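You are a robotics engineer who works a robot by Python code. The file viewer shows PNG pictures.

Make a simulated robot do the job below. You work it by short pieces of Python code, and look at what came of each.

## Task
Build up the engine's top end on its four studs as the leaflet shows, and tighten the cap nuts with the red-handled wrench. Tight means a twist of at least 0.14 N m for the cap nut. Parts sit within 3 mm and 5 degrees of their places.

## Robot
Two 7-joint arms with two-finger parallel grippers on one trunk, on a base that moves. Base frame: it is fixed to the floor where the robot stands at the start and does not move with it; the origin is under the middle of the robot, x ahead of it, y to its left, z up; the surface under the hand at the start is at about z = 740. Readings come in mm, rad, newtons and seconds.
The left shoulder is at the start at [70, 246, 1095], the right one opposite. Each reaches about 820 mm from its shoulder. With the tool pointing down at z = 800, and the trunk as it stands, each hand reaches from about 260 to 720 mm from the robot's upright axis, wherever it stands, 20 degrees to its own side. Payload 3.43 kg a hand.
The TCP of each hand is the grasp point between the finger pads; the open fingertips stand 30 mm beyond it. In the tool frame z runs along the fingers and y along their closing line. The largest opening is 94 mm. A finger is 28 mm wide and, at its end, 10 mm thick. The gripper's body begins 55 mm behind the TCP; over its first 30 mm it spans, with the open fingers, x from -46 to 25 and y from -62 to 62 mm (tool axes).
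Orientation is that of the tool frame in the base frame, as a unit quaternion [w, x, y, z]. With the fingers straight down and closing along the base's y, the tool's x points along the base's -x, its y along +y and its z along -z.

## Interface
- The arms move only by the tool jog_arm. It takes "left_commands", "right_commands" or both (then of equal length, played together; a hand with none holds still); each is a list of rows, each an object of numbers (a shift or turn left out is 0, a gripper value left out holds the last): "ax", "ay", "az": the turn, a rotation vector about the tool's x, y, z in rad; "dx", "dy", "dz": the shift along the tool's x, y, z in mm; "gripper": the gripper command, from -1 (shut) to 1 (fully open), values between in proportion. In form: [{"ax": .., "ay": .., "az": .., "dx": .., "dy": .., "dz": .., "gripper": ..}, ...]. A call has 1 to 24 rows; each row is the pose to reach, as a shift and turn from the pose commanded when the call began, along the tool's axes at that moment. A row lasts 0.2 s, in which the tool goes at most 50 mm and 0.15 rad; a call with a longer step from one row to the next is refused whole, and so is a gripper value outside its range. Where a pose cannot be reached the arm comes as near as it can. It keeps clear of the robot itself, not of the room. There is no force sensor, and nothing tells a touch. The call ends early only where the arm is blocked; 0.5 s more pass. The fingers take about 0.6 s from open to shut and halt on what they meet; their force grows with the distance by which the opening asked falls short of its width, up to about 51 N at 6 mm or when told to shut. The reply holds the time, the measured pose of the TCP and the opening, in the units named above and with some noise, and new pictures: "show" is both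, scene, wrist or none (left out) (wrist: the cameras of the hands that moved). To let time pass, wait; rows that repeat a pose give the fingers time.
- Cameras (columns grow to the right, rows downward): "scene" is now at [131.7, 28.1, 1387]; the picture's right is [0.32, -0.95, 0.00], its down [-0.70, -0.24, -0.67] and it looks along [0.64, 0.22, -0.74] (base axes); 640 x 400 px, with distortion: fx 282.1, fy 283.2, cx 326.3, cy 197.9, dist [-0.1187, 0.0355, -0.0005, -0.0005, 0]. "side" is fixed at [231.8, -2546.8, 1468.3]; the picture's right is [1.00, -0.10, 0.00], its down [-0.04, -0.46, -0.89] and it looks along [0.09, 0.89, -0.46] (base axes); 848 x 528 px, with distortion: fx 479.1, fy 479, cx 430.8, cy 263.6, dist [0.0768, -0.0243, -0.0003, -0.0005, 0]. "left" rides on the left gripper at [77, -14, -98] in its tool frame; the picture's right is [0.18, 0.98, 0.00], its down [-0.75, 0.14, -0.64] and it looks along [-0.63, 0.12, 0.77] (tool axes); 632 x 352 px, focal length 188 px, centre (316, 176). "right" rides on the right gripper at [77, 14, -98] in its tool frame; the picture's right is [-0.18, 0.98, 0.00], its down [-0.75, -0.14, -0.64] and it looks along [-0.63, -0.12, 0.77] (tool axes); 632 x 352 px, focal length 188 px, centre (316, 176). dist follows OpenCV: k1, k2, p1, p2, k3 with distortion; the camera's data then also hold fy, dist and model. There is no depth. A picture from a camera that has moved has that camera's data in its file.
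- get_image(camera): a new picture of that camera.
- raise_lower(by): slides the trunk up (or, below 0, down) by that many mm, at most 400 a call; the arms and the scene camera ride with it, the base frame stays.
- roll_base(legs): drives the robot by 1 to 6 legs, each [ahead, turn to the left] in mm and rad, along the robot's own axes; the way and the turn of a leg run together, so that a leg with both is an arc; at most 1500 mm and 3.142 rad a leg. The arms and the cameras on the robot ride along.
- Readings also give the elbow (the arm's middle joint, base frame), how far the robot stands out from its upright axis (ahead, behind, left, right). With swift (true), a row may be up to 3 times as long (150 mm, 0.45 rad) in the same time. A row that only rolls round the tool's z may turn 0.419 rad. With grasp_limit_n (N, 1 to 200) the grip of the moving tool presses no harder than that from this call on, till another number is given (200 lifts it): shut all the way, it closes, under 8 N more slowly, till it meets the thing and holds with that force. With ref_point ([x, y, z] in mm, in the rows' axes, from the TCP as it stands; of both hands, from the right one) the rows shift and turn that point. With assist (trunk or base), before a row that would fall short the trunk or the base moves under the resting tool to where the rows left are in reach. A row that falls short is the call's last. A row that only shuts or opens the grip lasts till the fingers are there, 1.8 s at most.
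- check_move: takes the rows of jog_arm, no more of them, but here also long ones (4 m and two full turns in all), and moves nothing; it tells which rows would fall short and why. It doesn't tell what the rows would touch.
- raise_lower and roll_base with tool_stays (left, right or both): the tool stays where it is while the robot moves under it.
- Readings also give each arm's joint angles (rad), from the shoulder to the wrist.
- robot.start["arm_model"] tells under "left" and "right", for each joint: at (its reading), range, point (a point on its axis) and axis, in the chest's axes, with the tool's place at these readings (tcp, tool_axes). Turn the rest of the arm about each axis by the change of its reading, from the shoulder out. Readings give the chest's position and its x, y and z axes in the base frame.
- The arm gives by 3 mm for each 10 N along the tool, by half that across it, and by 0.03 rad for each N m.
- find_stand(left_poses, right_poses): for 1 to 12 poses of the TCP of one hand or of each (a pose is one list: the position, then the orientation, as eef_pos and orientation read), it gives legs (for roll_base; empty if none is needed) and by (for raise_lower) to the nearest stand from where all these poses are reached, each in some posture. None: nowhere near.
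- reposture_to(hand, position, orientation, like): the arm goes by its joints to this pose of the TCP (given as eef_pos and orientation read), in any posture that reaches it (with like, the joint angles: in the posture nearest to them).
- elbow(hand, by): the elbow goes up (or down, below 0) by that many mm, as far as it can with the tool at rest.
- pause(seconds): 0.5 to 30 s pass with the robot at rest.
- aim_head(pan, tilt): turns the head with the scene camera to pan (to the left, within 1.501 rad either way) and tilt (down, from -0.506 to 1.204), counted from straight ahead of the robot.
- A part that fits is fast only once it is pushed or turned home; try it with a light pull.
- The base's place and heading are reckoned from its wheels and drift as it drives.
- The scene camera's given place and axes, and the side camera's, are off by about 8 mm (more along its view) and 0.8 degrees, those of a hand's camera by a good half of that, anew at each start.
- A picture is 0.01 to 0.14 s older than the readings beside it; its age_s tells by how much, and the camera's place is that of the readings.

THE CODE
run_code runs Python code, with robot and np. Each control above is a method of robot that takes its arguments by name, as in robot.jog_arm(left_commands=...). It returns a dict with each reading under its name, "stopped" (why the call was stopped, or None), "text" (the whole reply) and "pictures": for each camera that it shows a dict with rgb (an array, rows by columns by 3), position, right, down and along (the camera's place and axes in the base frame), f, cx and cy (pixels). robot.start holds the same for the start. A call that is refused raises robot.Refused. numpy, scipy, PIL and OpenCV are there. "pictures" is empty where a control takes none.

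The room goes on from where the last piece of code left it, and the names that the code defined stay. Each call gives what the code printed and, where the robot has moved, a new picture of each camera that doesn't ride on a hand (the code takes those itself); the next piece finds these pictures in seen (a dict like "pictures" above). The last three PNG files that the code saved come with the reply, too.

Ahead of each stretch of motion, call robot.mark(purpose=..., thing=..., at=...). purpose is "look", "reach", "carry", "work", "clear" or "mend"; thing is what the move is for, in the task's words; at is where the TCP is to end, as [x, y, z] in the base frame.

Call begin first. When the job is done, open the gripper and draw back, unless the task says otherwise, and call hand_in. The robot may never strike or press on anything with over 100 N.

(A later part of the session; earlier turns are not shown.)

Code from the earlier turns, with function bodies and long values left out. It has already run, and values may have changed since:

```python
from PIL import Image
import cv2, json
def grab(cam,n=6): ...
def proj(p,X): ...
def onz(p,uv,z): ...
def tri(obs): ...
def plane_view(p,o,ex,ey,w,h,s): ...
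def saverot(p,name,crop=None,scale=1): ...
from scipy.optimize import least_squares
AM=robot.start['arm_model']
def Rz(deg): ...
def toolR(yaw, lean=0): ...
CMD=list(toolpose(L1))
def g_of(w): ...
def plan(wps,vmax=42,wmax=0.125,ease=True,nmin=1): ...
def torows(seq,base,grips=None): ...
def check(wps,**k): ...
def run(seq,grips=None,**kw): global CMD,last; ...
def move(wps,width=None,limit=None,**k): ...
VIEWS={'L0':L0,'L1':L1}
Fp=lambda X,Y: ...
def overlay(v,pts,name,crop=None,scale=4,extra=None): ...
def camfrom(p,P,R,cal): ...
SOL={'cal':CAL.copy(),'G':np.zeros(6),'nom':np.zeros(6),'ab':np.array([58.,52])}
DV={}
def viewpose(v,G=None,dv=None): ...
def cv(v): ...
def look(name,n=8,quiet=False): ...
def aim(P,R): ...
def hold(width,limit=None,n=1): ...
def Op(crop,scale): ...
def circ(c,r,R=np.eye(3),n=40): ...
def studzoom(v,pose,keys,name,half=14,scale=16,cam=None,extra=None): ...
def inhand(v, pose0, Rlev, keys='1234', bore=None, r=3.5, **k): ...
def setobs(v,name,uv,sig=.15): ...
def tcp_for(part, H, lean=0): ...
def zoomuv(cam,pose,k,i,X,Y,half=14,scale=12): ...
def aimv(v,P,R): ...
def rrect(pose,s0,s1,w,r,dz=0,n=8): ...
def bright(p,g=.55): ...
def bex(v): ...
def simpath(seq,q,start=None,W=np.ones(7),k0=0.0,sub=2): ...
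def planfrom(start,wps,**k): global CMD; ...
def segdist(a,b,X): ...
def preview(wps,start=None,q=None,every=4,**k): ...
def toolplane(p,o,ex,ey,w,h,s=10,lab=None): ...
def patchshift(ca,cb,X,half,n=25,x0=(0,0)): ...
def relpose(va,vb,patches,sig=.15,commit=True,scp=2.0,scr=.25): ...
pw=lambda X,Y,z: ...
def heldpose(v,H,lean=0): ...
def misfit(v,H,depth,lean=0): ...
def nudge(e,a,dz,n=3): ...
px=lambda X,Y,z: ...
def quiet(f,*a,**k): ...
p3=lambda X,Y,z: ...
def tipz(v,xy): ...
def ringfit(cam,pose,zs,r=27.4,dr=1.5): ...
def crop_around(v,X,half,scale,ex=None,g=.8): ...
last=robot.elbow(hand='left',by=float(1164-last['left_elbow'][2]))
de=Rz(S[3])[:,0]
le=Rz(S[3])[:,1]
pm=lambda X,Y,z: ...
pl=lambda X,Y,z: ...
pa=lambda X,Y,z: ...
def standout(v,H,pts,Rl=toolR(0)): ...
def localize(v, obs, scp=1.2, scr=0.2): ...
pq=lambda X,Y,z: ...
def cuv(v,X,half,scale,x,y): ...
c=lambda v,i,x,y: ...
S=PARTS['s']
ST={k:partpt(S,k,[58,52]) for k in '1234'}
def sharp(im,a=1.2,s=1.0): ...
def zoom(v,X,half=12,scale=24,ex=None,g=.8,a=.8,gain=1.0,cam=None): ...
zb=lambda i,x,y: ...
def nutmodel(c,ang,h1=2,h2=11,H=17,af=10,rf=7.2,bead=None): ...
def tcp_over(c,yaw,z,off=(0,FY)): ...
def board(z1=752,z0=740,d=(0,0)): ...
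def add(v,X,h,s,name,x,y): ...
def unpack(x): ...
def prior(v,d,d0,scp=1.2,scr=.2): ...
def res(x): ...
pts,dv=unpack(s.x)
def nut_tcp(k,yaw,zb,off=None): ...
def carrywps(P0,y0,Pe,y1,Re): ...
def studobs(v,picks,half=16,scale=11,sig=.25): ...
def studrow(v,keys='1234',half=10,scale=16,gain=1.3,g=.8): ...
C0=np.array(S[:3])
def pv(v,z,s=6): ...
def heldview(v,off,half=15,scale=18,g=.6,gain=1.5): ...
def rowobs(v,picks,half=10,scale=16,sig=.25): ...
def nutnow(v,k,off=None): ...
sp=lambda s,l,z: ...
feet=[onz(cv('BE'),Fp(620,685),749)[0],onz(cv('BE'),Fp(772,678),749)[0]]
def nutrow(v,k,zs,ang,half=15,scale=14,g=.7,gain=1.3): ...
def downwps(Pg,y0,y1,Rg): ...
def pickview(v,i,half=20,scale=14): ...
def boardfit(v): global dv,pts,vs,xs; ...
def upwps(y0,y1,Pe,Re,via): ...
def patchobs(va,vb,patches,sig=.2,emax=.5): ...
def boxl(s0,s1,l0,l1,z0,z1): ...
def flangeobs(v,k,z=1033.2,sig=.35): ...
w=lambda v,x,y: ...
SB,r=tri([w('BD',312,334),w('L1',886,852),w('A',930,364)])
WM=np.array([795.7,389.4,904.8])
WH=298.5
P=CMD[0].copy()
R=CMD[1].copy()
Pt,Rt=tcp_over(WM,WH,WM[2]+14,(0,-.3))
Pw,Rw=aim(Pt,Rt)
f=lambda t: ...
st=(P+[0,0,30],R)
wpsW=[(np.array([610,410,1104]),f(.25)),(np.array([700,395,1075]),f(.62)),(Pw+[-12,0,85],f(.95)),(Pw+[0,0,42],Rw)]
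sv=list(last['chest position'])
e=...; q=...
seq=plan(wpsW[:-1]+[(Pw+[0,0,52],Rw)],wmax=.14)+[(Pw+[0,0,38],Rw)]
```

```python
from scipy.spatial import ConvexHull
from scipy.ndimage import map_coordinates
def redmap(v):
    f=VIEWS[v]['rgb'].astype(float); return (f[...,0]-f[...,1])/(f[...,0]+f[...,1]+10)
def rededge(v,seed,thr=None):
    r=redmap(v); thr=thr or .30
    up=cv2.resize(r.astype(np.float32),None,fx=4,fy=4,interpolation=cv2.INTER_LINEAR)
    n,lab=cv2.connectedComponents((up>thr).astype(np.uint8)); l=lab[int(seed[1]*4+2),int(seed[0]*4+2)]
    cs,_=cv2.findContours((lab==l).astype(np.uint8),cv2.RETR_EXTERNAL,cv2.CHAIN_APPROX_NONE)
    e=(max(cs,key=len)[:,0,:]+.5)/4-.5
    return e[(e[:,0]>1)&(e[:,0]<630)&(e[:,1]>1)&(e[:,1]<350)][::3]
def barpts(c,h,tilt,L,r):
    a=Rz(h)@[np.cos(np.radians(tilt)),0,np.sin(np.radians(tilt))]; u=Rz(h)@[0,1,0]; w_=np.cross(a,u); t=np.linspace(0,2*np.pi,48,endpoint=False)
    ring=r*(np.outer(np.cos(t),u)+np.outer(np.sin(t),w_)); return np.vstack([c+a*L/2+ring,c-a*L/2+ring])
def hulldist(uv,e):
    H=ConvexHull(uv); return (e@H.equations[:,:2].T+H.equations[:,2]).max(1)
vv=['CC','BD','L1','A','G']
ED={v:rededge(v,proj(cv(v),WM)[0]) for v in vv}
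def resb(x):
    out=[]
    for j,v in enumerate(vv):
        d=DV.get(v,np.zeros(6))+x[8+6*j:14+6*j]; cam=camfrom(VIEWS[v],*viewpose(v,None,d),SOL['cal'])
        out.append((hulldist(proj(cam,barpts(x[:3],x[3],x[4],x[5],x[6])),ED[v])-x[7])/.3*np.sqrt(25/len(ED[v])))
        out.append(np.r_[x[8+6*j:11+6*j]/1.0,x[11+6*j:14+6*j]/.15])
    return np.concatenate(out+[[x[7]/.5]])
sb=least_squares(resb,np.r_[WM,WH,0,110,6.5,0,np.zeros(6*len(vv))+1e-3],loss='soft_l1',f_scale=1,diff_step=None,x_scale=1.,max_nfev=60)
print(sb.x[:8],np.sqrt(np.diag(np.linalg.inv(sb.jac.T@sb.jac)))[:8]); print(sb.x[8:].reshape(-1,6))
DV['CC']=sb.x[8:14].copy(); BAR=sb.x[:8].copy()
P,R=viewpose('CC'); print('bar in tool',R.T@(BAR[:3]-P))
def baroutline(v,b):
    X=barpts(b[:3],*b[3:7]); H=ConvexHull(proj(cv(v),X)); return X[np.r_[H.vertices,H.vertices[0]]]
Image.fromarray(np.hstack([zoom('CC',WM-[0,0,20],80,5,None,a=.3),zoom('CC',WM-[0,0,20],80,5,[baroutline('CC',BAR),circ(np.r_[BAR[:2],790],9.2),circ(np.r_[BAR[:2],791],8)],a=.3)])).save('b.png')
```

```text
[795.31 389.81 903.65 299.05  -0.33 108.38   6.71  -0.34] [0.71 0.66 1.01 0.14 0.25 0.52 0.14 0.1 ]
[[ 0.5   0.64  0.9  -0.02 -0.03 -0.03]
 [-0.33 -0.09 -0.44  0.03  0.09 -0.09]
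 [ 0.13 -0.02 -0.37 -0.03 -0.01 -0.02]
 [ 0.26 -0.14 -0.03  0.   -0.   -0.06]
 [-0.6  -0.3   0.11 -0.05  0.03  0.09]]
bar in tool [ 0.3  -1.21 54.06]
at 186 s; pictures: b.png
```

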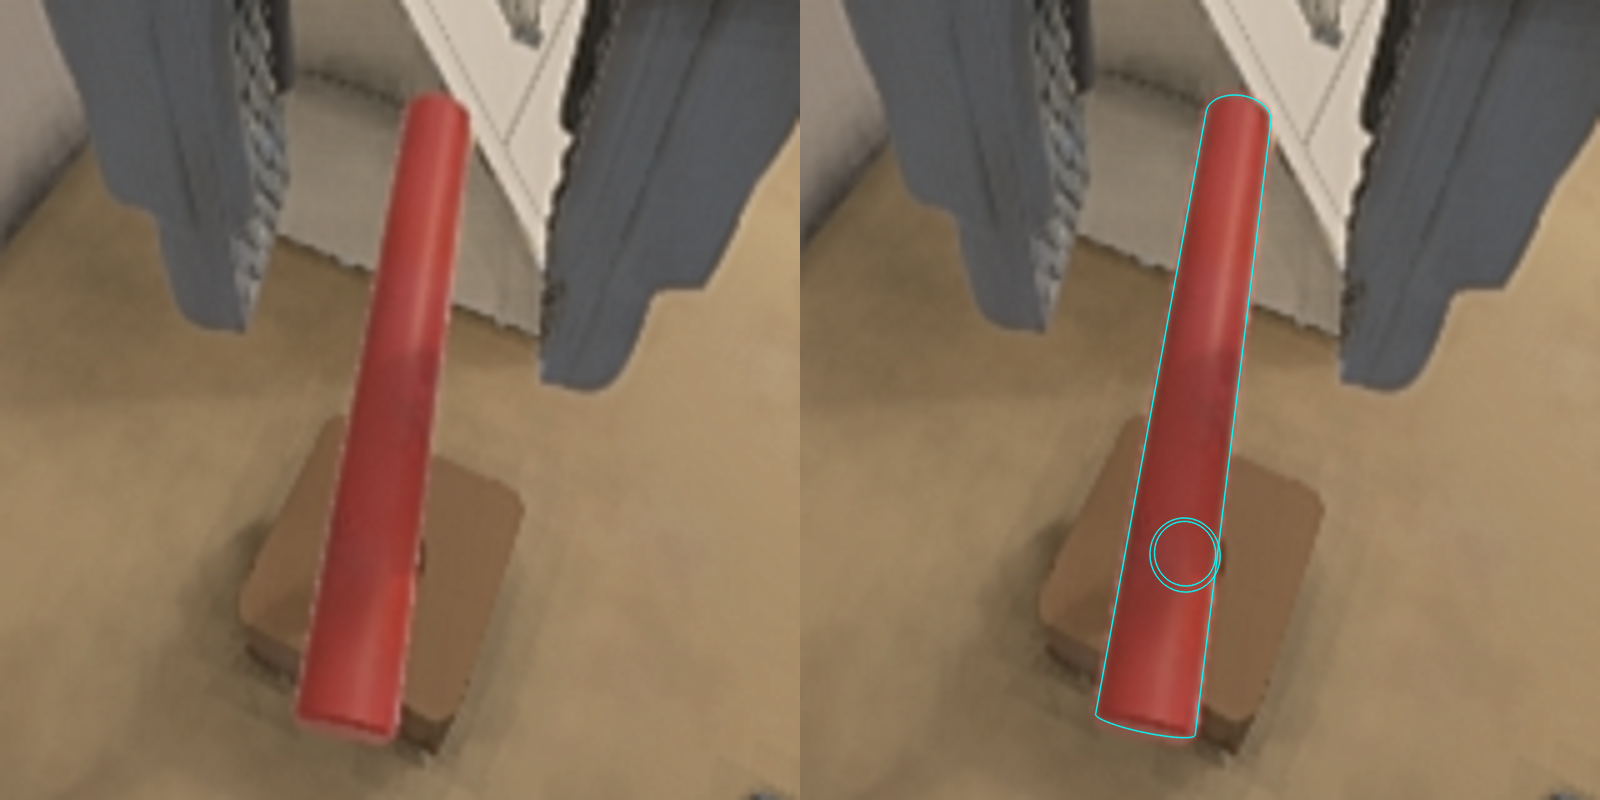

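```python
wk=lambda v,x,y:(cv(v),cuv(v,SB,56,5,x,y))
print('hole centre',tri([wk('AG',300,286),wk('AH',864,300),wk('K',829,821),wk('BA',261,847)]))
def pvb(v,z,s=5,c=(795.5,389.5),n=80): return plane_view(cv(v),np.r_[np.array(c)-de[:2]*n/2+le[:2]*n/2,z],de,-le,n,n,s)
def grid(im,n=80,s=5):
    im=im.copy(); m=int(n*s/2)
    cv2.line(im,(m,0),(m,n*s),(0,255,255),1); cv2.line(im,(0,m),(n*s,m),(0,255,255),1); return im
Image.fromarray(np.vstack([np.hstack([grid(pvb(v,z)) for v in ('AG','K','BD','CC')]) for z in (791,)]+[np.hstack([grid(pvb(v,791)) for v in ('AH','AE','A','L1')])])).save('b.png')
```

```text
hole centre (array([796.03, 390.15, 790.67]), [array([ 0.2, -0.1]), array([-1.3,  0.6]), array([-0.5, -0.4]), array([ 0.1, -0.3])])
at 186 s; pictures: b.png
```

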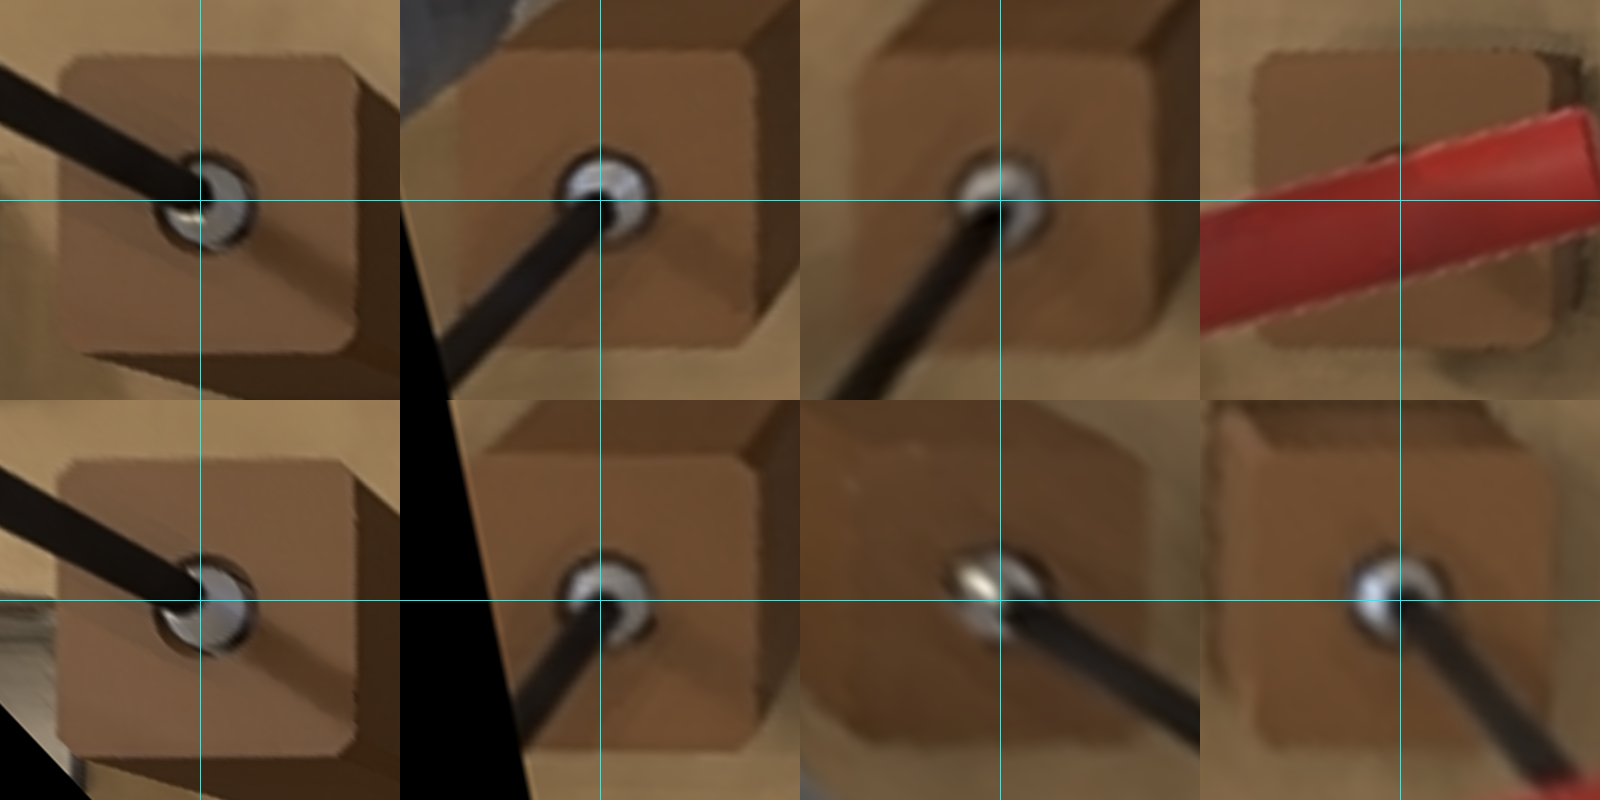

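```python
Pw,Rw=aimv('CC',*tcp_over(BAR[:3],BAR[3],BAR[2]+14,(0,-.25)))
move([(Pw+[0,0,12],Rw),(Pw,Rw)],width=28,vmax=16)
look('CD',16); DV['CD']=DV['CC'].copy()
def barfit(v,b0=None,maskf=None,free=(0,1,2,3,4),thr=None):
    # bar pose in the tool frame of view v; returns x,y,z (tool), heading offset, tilt
    P,R=viewpose(v); yaw=np.degrees(np.arctan2(-R[1,0],-R[0,0])); cam=cv(v)
    b0=np.array([0,0,14,0,0.]) if b0 is None else np.array(b0,float)
    r=redmap(v); up=cv2.resize(r.astype(np.float32),None,fx=4,fy=4,interpolation=cv2.INTER_LINEAR)
    m=(up>(thr or .30)).astype(np.uint8); box=np.zeros_like(m); uv=proj(cam,barpts(P+R@b0[:3],yaw+b0[3],0,124,14))
    cv2.fillConvexPoly(box,np.round(uv[ConvexHull(uv).vertices]*4+2).astype(np.int32),1)
    cs,_=cv2.findContours(m*box,cv2.RETR_EXTERNAL,cv2.CHAIN_APPROX_NONE); e=np.vstack([(c_[:,0,:]+.5)/4-.5 for c_ in cs if len(c_)>60])[::2]
    def rs(x): return np.r_[(hulldist(proj(cam,barpts(P+R@x[:3],yaw+x[3],x[4],BAR[5],BAR[6])),e)-BAR[7])/.3,(x[4]-b0[4])/.5]
    s=least_squares(rs,b0+1e-3,loss='cauchy',f_scale=1); x=s.x
    print(v,'bar in tool',x[:3],'turn %.2f tilt %.2f'%(x[3],x[4]),'inliers %.2f'%np.mean(np.abs(s.fun)<1.5))
    return x,np.r_[P+R@x[:3],yaw+x[3],x[4],BAR[5],BAR[6]]
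bx_,bw=barfit('CC',[0,-1,54,0,0]); bx_,bw=barfit('CD')
saverot(VIEWS['CD'],'a.png',None,2.2)
Image.fromarray(np.hstack([zoom('CD',WM-[0,0,20],100,4,None,a=.3),zoom('CD',WM-[0,0,20],100,4,[baroutline('CD',bw),circ(np.r_[BAR[:2],791],10.5),circ(np.r_[BAR[:2],791],8)],a=.3)])).save('b.png')
```

```text
CD t 188.1 TCP [795.17 388.38 916.21] yaw/lean/roll [-60.88   0.04  -0.02] | meas-cmd [ 1.49 -1.55 -0.83] [0.06 0.06 0.03] | read-cam [1.13 1.42 1.79] w 29.5
   q [1.553, 1.51, 1.407, 1.471, 1.086, 1.667, 1.838] elbow [469.0, 446.9, 1167.5] chest [201.9, -30.1, 1172.5] base [202.7, -30.3, -0.3]
CC bar in tool [ 0.31 -1.23 53.83] turn 0.60 tilt -1.31 inliers 0.95
CD bar in tool [-0.19 -0.56 14.04] turn -0.43 tilt -0.89 inliers 0.90
at 188 s; pictures: scene, side, a.png, b.png
```

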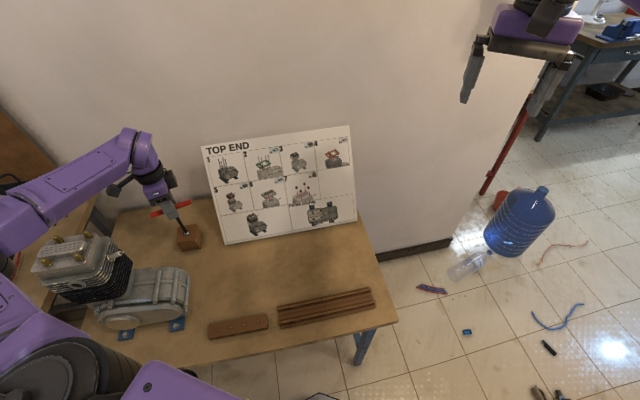

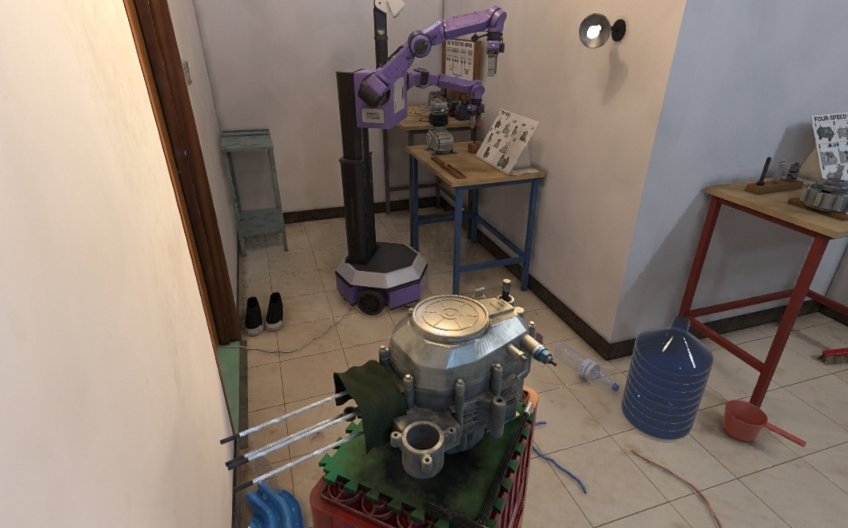

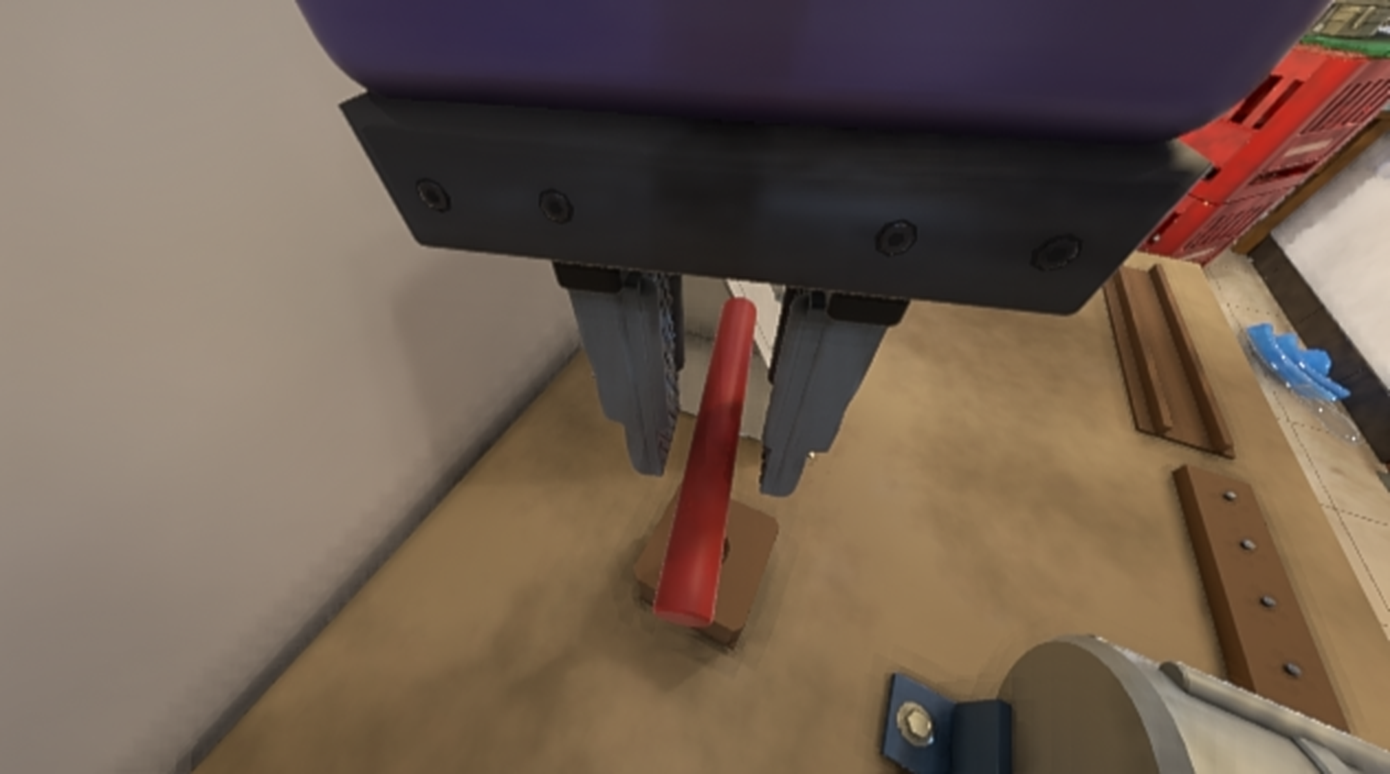

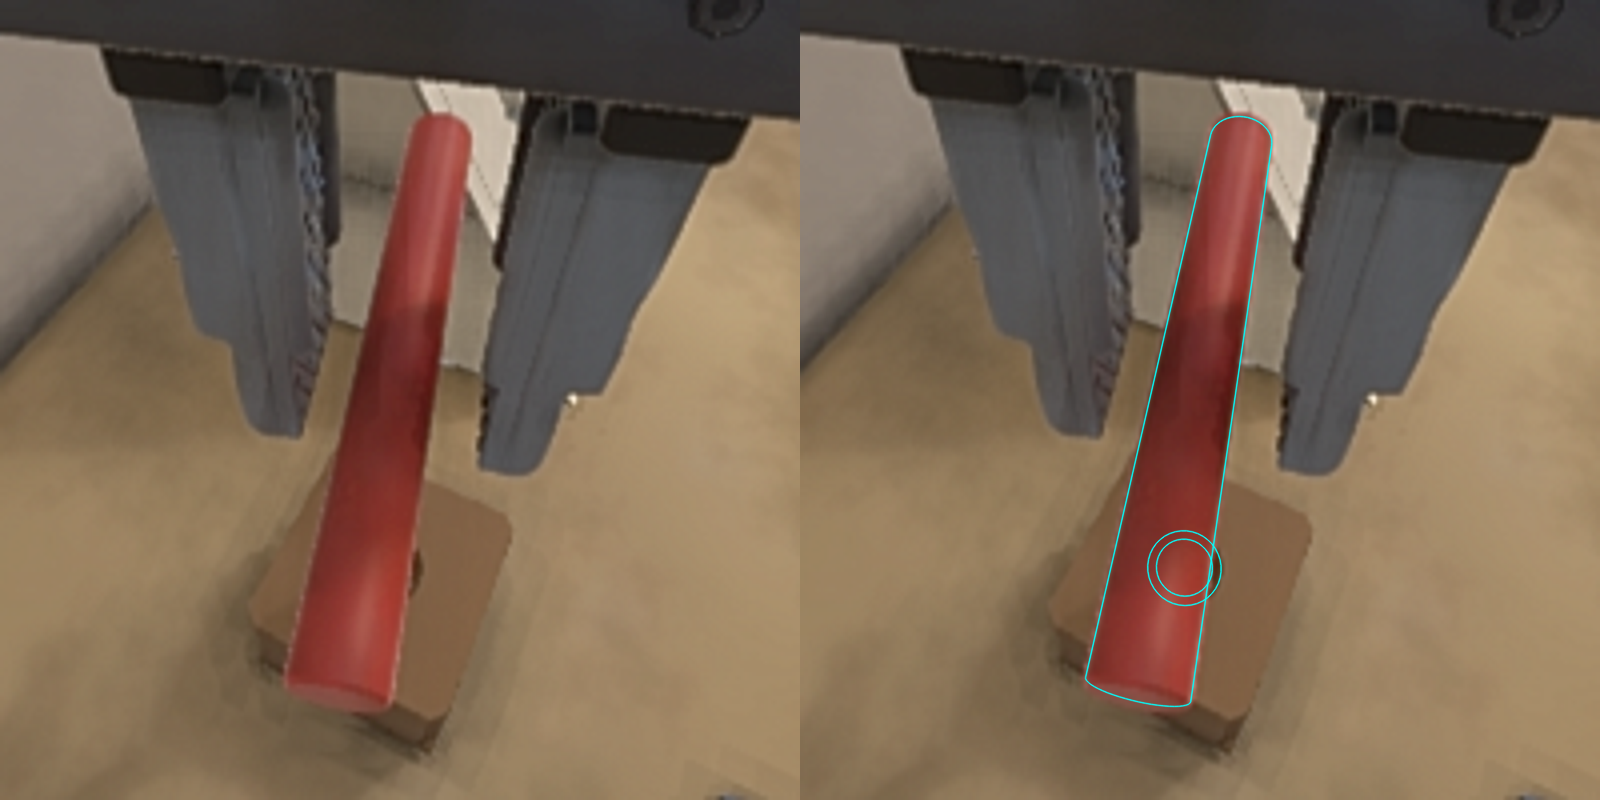

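```python
hold(0,limit=15)
look('CE',16); DV['CE']=DV['CD'].copy()
cq=cv('CD')
patW=[(onz(cq,Fp(770,525),791)[0],8),(onz(cq,Fp(735,628),791)[0],7),(onz(cq,Fp(645,575),791)[0],7),(feet[0],18),(pts['b1'],14),(pts['b3'],12),(onz(cq,Fp(1180,430),748)[0],25)]
relpose('CD','CE',patW)
B0,bw=barfit('CE')
SC0=grab('scene',16); SD0=grab('side',8)
P,R=viewpose('CE'); print('hole in tool',R.T@(np.r_[BAR[:2],791]-P))
saverot(VIEWS['CE'],'a.png',None,2.2)
```

```text
CE t 189.7 TCP [795.61 389.43 916.56] yaw/lean/roll [-60.87   0.11  -0.22] | meas-cmd [ 1.94 -0.5  -0.47] [0.03 0.27 0.03] | read-cam [1.19 0.87 1.64] w 13.4
   q [1.553, 1.508, 1.407, 1.466, 1.087, 1.669, 1.834] elbow [470.8, 445.7, 1168.3] chest [201.9, -30.2, 1172.5] base [202.7, -30.3, -0.3]
   [777. 360. 791.] shift [-0.19 -0.18] e 0.18
   [763. 411. 791.] shift [-0.25 -0.16] e 0.19
   [811. 421. 791.] shift [-1.11 -0.34] e 0.28
   [673. 380. 749.] shift [-0.1  -0.05] e 0.20
   [551. 171. 755.] shift [0.38 0.36] e 0.25
   [534. 238. 755.] shift [0.3  0.43] e 0.28
   [582.  83. 748.] shift [0.2  0.81] e 0.14
CE dv [ 0.99  0.96  1.43 -0.03  0.03 -0.03] +- [0.2  0.17 0.36 0.05 0.07 0.02] res px [0.22 0.14 0.57 0.07 0.19 0.11 0.02]
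CE bar in tool [-0.02 -0.84 13.47] turn 0.05 tilt -1.34 inliers 0.66
hole in tool [ -0.09  -0.71 127.17]
at 190 s; pictures: scene, side, a.png
```

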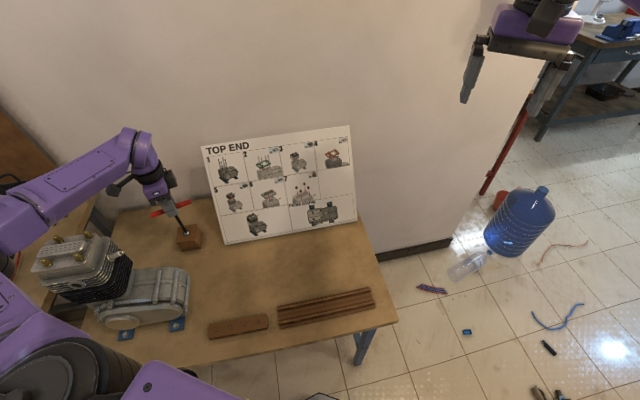

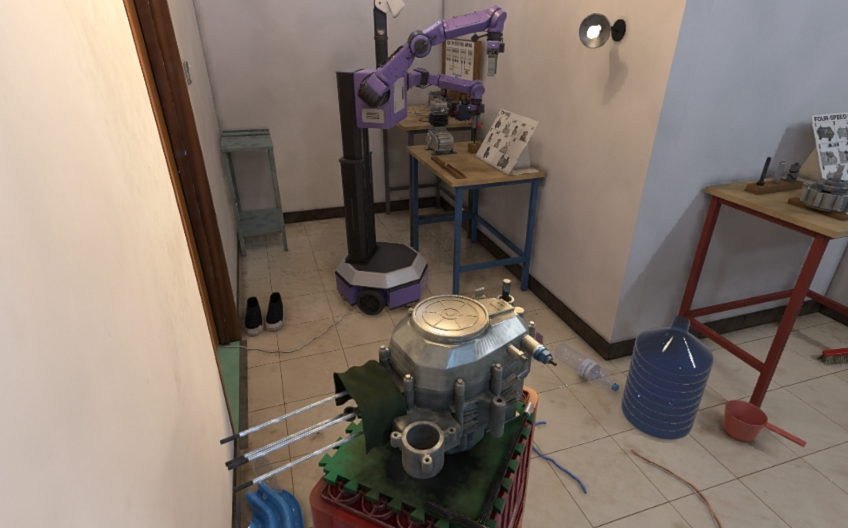

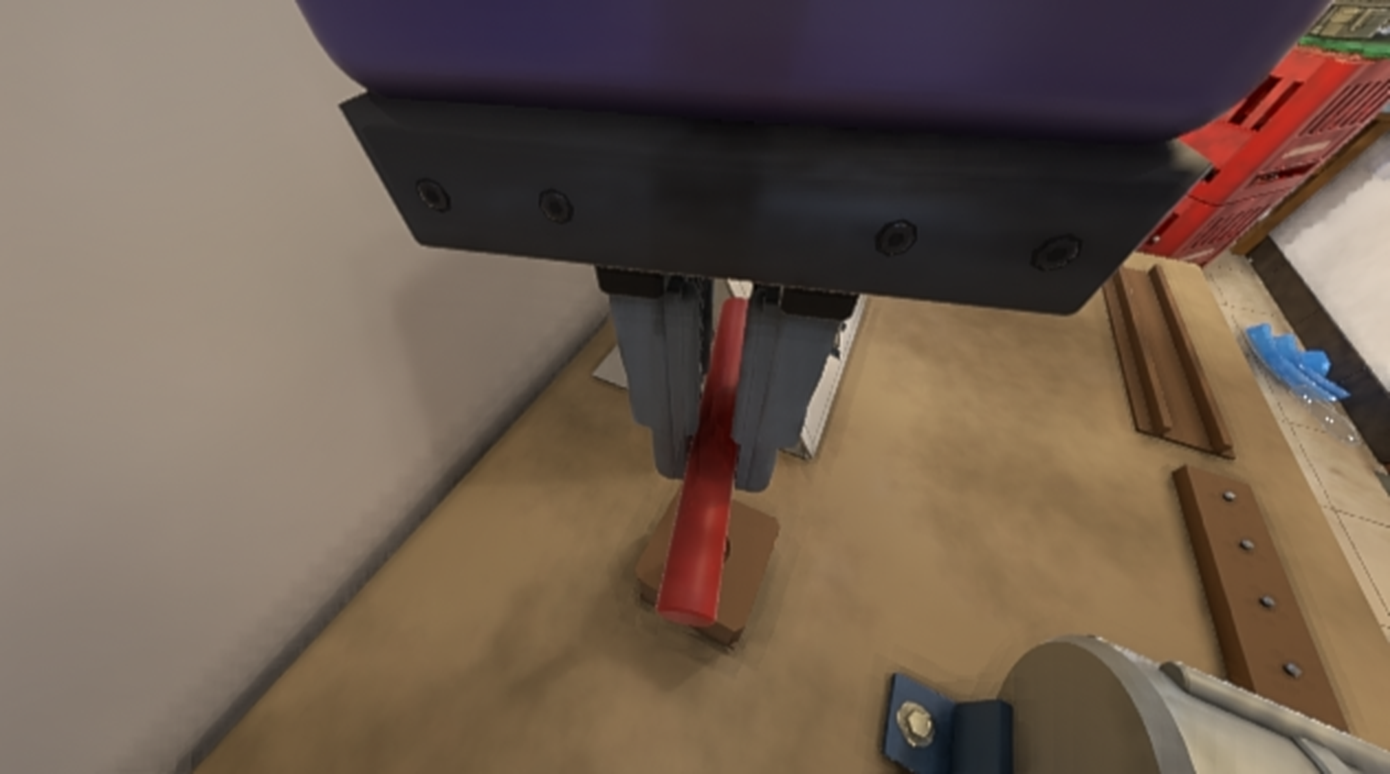

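```python
robot.mark(purpose='carry',thing='red-handled wrench',at=[615,439,1200])
z0=last['chest position'][2]
last=robot.raise_lower(by=80)
print(last['stopped'],last['chest position'],last['left_eef_pos'],last['left_width'],last['trunk travel left (down, up)'])
CMD[0]=CMD[0]+[0,0,80]
look('CF',16); DV['CF']=DV['CE'].copy()
relpose('CE','CF',patW,scp=4,scr=.4)
barfit('CF')
SC1=grab('scene',16)
saverot(VIEWS['CF'],'a.png',None,2.2)
Pn,Rn=viewpose('CF')
marks=[np.array([Pn+Rn@[-8,0,z],Pn+Rn@[8,0,z]]) for z in (14,124,150,170)]
im=overlay(SC1,[],None,(130,150,230,270),8)[::-1,::-1]; im2=overlay(SC1,[],None,(130,150,230,270),8,[proj(SC1,m) for m in marks]+[proj(SC1,circ(np.r_[BAR[:2],791],10.5))])[::-1,::-1]
Image.fromarray(np.hstack([im,im2])).save('b.png')
```

```text
None [202.7, -28.5, 1254.4] [794.9, 389.9, 997.6] 13.4 [-835.0, 5.0]
CF t 191.3 TCP [794.05 391.05 995.3 ] yaw/lean/roll [-60.84   0.16  -0.18] | meas-cmd [ 0.37  1.13 -1.73] [0.09 0.26 0.06] | read-cam [ 0.85 -1.15  2.3 ] w 13.4
   q [1.487, 1.51, 1.471, 1.47, 1.084, 1.665, 1.836] elbow [471.7, 446.9, 1249.6] chest [202.7, -28.5, 1254.4] base [202.7, -30.3, -0.3]
   [777. 360. 791.] shift [ 0.53 -0.35] e 0.21
   [763. 411. 791.] shift [ 0.73 -0.04] e 0.43
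   [811. 421. 791.] shift [-0.39 -0.68] e 0.93
   [673. 380. 749.] shift [ 0.44 -0.42] e 0.31
   [551. 171. 755.] shift [-0.11 -0.9 ] e 0.37
   [534. 238. 755.] shift [-0.19 -0.98] e 0.36
   [582.  83. 748.] shift [ 1.33 -2.29] e 0.39
CF dv [ 0.19  1.05  0.21 -0.06 -0.   -0.07] +- [0.32 0.3  0.46 0.07 0.08 0.04] res px [0.19 0.09 0.14 0.23 0.1  0.83]
CF bar in tool [-0.06 -0.81 14.11] turn -0.05 tilt -0.63 inliers 0.68
at 191 s; pictures: scene, side, a.png, b.png
```

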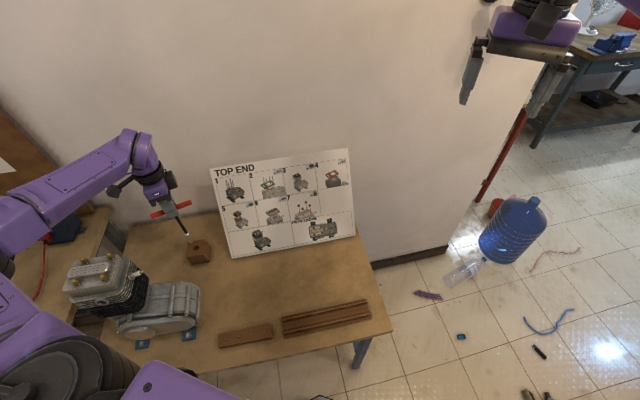

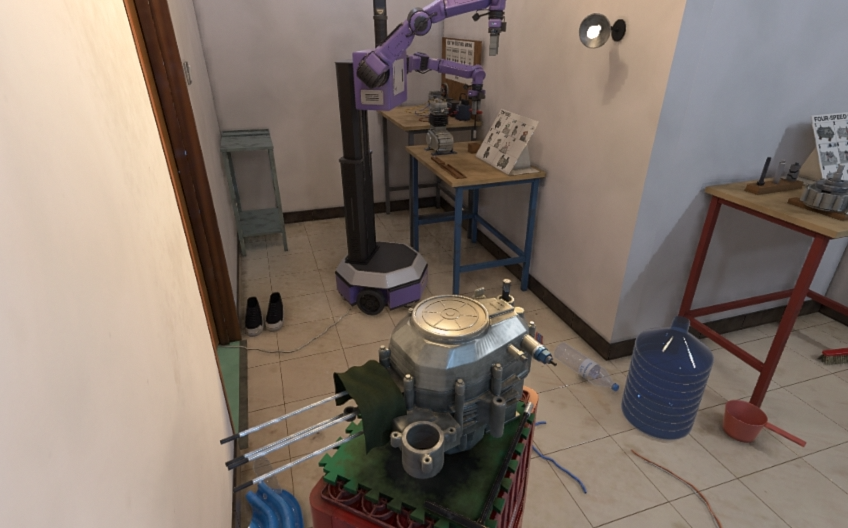

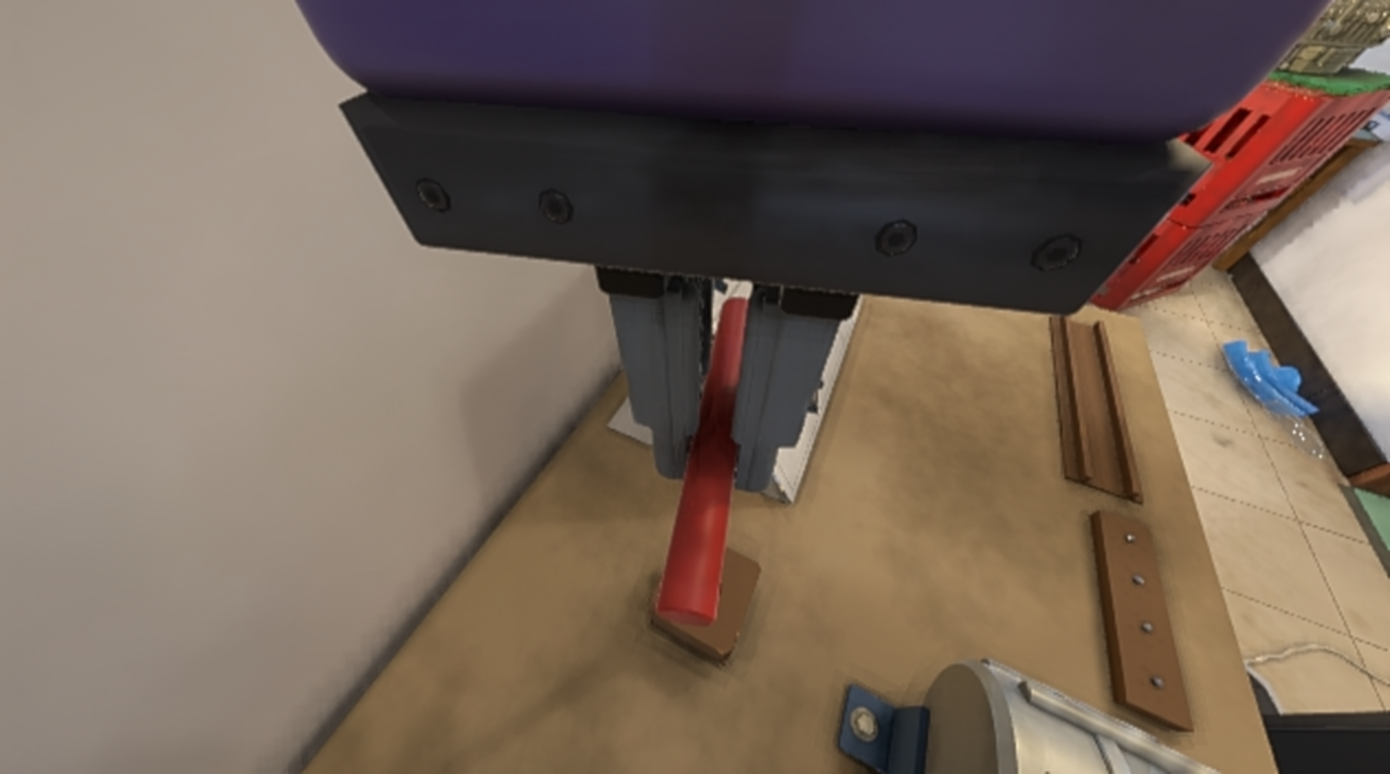

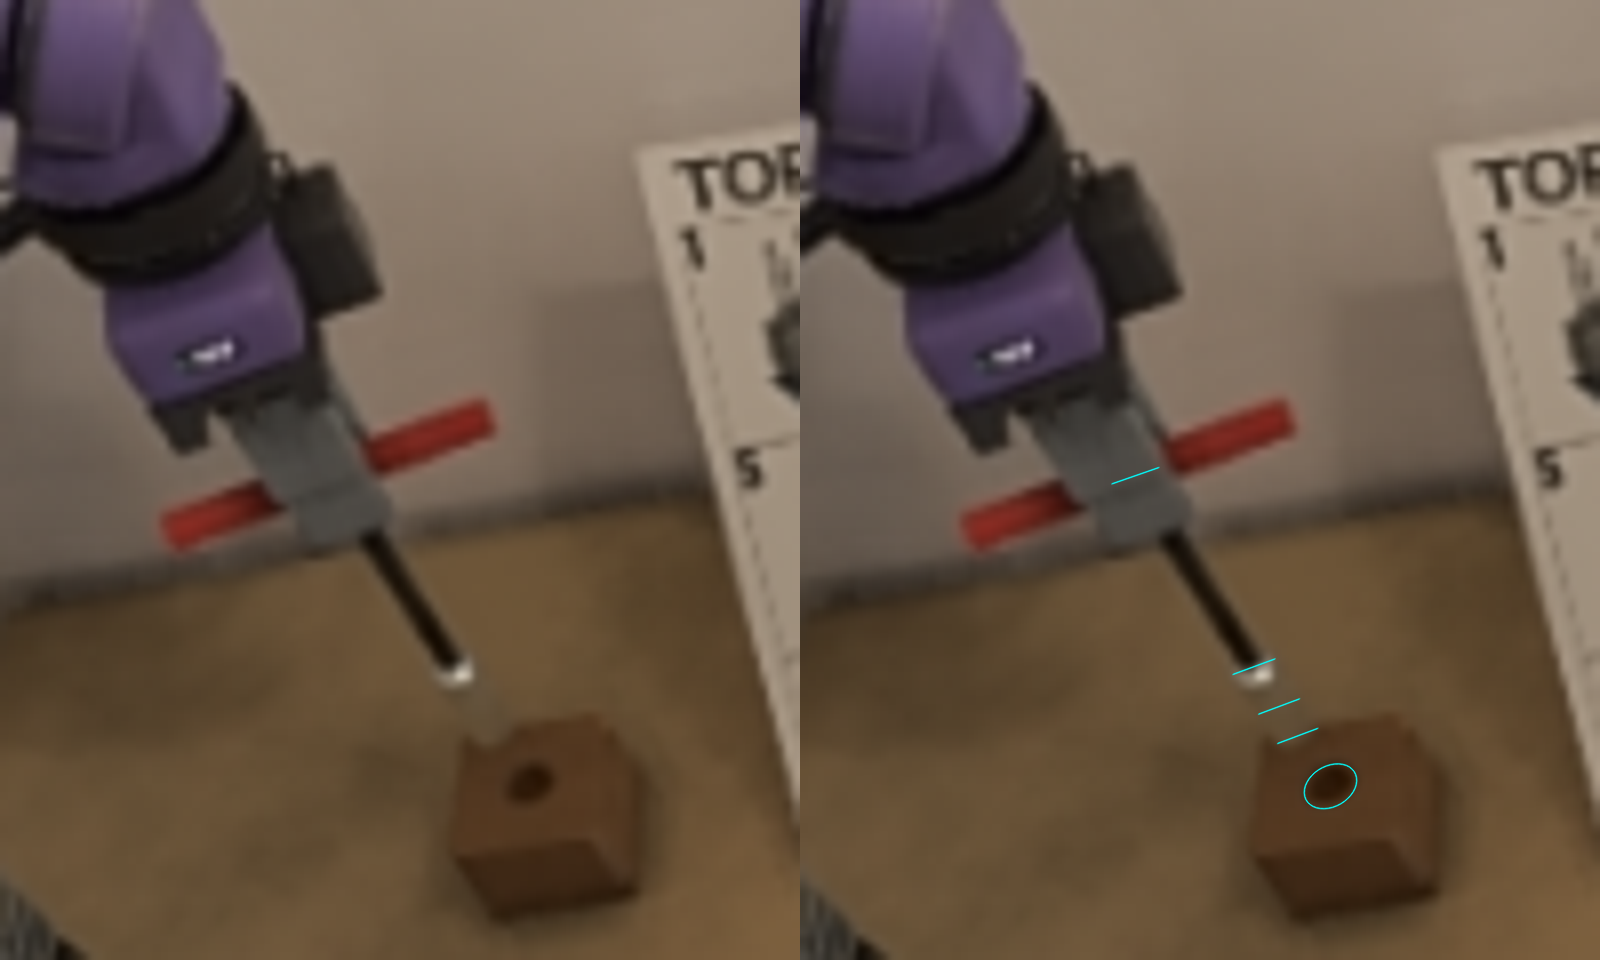

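```python
WO=np.array([-.05,-.75,164.])
def w_tcp(k,yaw,zs): 
    R=toolR(yaw); return np.r_[ST[k][:2],zs]-R@WO,R
Pt,Rt=w_tcp('1',391,1056); Pe,Re=aim(Pt,Rt)
f=lambda t:toolR(299+(391-299)*t)
wps=[(CMD[0]+[-8,2,60],f(.12)),(np.array([752,404,1150]),f(.38)),(np.array([695,420,1220]),f(.62)),(np.array([640,433,1234]),f(.88)),(Pe+[0,0,12],Re)]
e,q=preview(wps+[(Pe,Re)],every=2)
print(check(wps+[(Pe,Re)]))
seq=plan(wps+[(Pe,Re)]); seq=seq[1::2]+[(Pe-[0,0,22],toolR(y)) for y in (391,330,270,210)]
seq=[s_ for s_ in seq]
print(robot.check_move(left_commands=torows(seq,CMD))['text'])
```

```text
rows 15 min arm-axis to studs 194 min margin 0.11 max err 0.0 max dq 0.15
    1 [ 786.  392. 1054.] [1.57 1.57 1.54 1.54 0.97 1.87 1.94] [ 456.  454. 1253.] 213
    3 [ 770.  397. 1110.] [1.65 1.62 1.63 1.59 0.85 2.1  2.05] [ 443.  459. 1257.] 234
    5 [ 747.  406. 1159.] [1.7  1.67 1.72 1.64 0.71 2.33 2.14] [ 429.  464. 1259.] 247
    7 [ 712.  416. 1208.] [1.69 1.73 1.87 1.7  0.51 2.64 2.14] [ 410.  469. 1261.] 262
    9 [ 678.  424. 1227.] [1.59 1.82 2.02 1.77 0.47 2.75 2.27] [ 382.  474. 1266.] 281
    11 [ 648.  431. 1234.] [1.52 1.93 2.1  1.84 0.55 2.73 2.51] [ 351.  476. 1273.] 302
    13 [ 613.  441. 1232.] [1.52 2.06 2.1  1.92 0.64 2.68 2.74] [ 313.  475. 1275.] 321
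    14 [ 613.  441. 1220.] [1.56 2.07 2.04 1.94 0.66 2.64 2.8 ] [ 310.  475. 1269.] 315
every row is in reach
every row is in reach
at 191 s; pictures: scene, side
```

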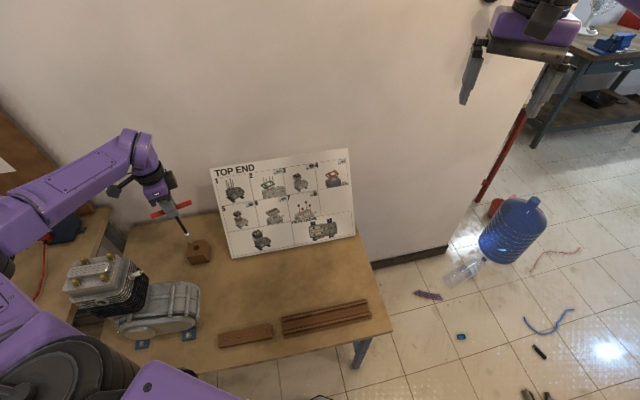

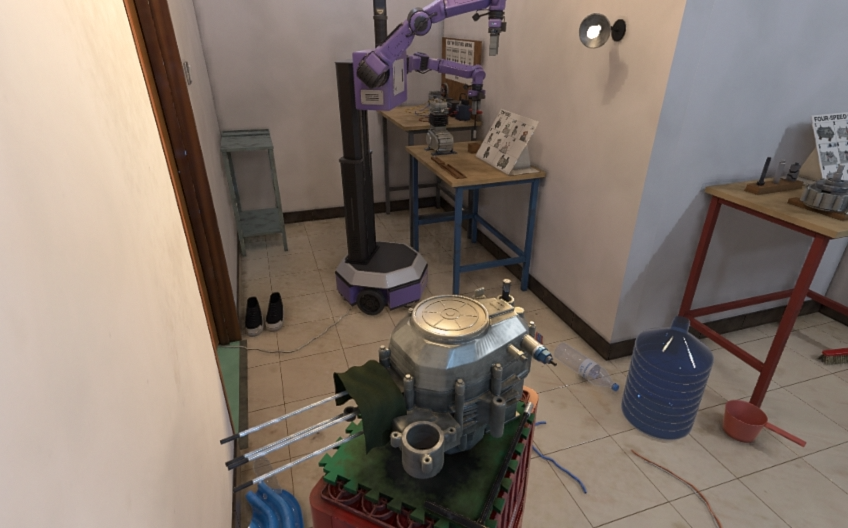

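```python
seq=plan(wps)+[(Pe+[0,0,5],Re),(Pe,Re)]
run(seq)
look('CG',16); barfit('CG')
saverot(VIEWS['CG'],'a.png',None,2.2)
def nutmarks(z=1032.5): return [circ(np.r_[ST[k][:2],z+1],6.8) for k in '1234']+[rrect(S,-38,65,36,9,1028.5-S[2])]
Image.fromarray(np.hstack([zoom('CG',C0,55,7,None,a=.4),zoom('CG',C0,55,7,nutmarks()+[circ(feet[0],7),circ(feet[1],7)],a=.4)])).save('b.png')
def scz(name=None,n=12):
    sc=grab('scene',n); uv=np.round(proj(sc,C0+[0,0,40])[0]).astype(int); crop=(uv[0]-45,uv[1]-50,uv[0]+45,uv[1]+40)
    im=overlay(bright(sc,.8),[],None,crop,9)[::-1,::-1]
    if name: Image.fromarray(im).save(name)
    return sc,im
SC2,_=scz('c.png')
```

```text
CG t 195.0 TCP [ 615.16  440.31 1220.13] yaw/lean/roll [30.81  0.18  0.04] | meas-cmd [ 2.37 -0.64  0.04] [ 0.    0.23 -0.2 ] | read-cam [0.84 0.49 1.77] w 13.4
   q [1.689, 2.032, 1.951, 1.929, 0.447, 2.813, 2.646] elbow [320.4, 473.3, 1256.9] chest [200.4, -28.1, 1257.8] base [202.7, -30.3, -0.3]
CG bar in tool [-0.26 -0.74 14.67] turn -0.22 tilt 0.46 inliers 0.70
at 195 s; pictures: scene, side, a.png, b.png, c.png
```

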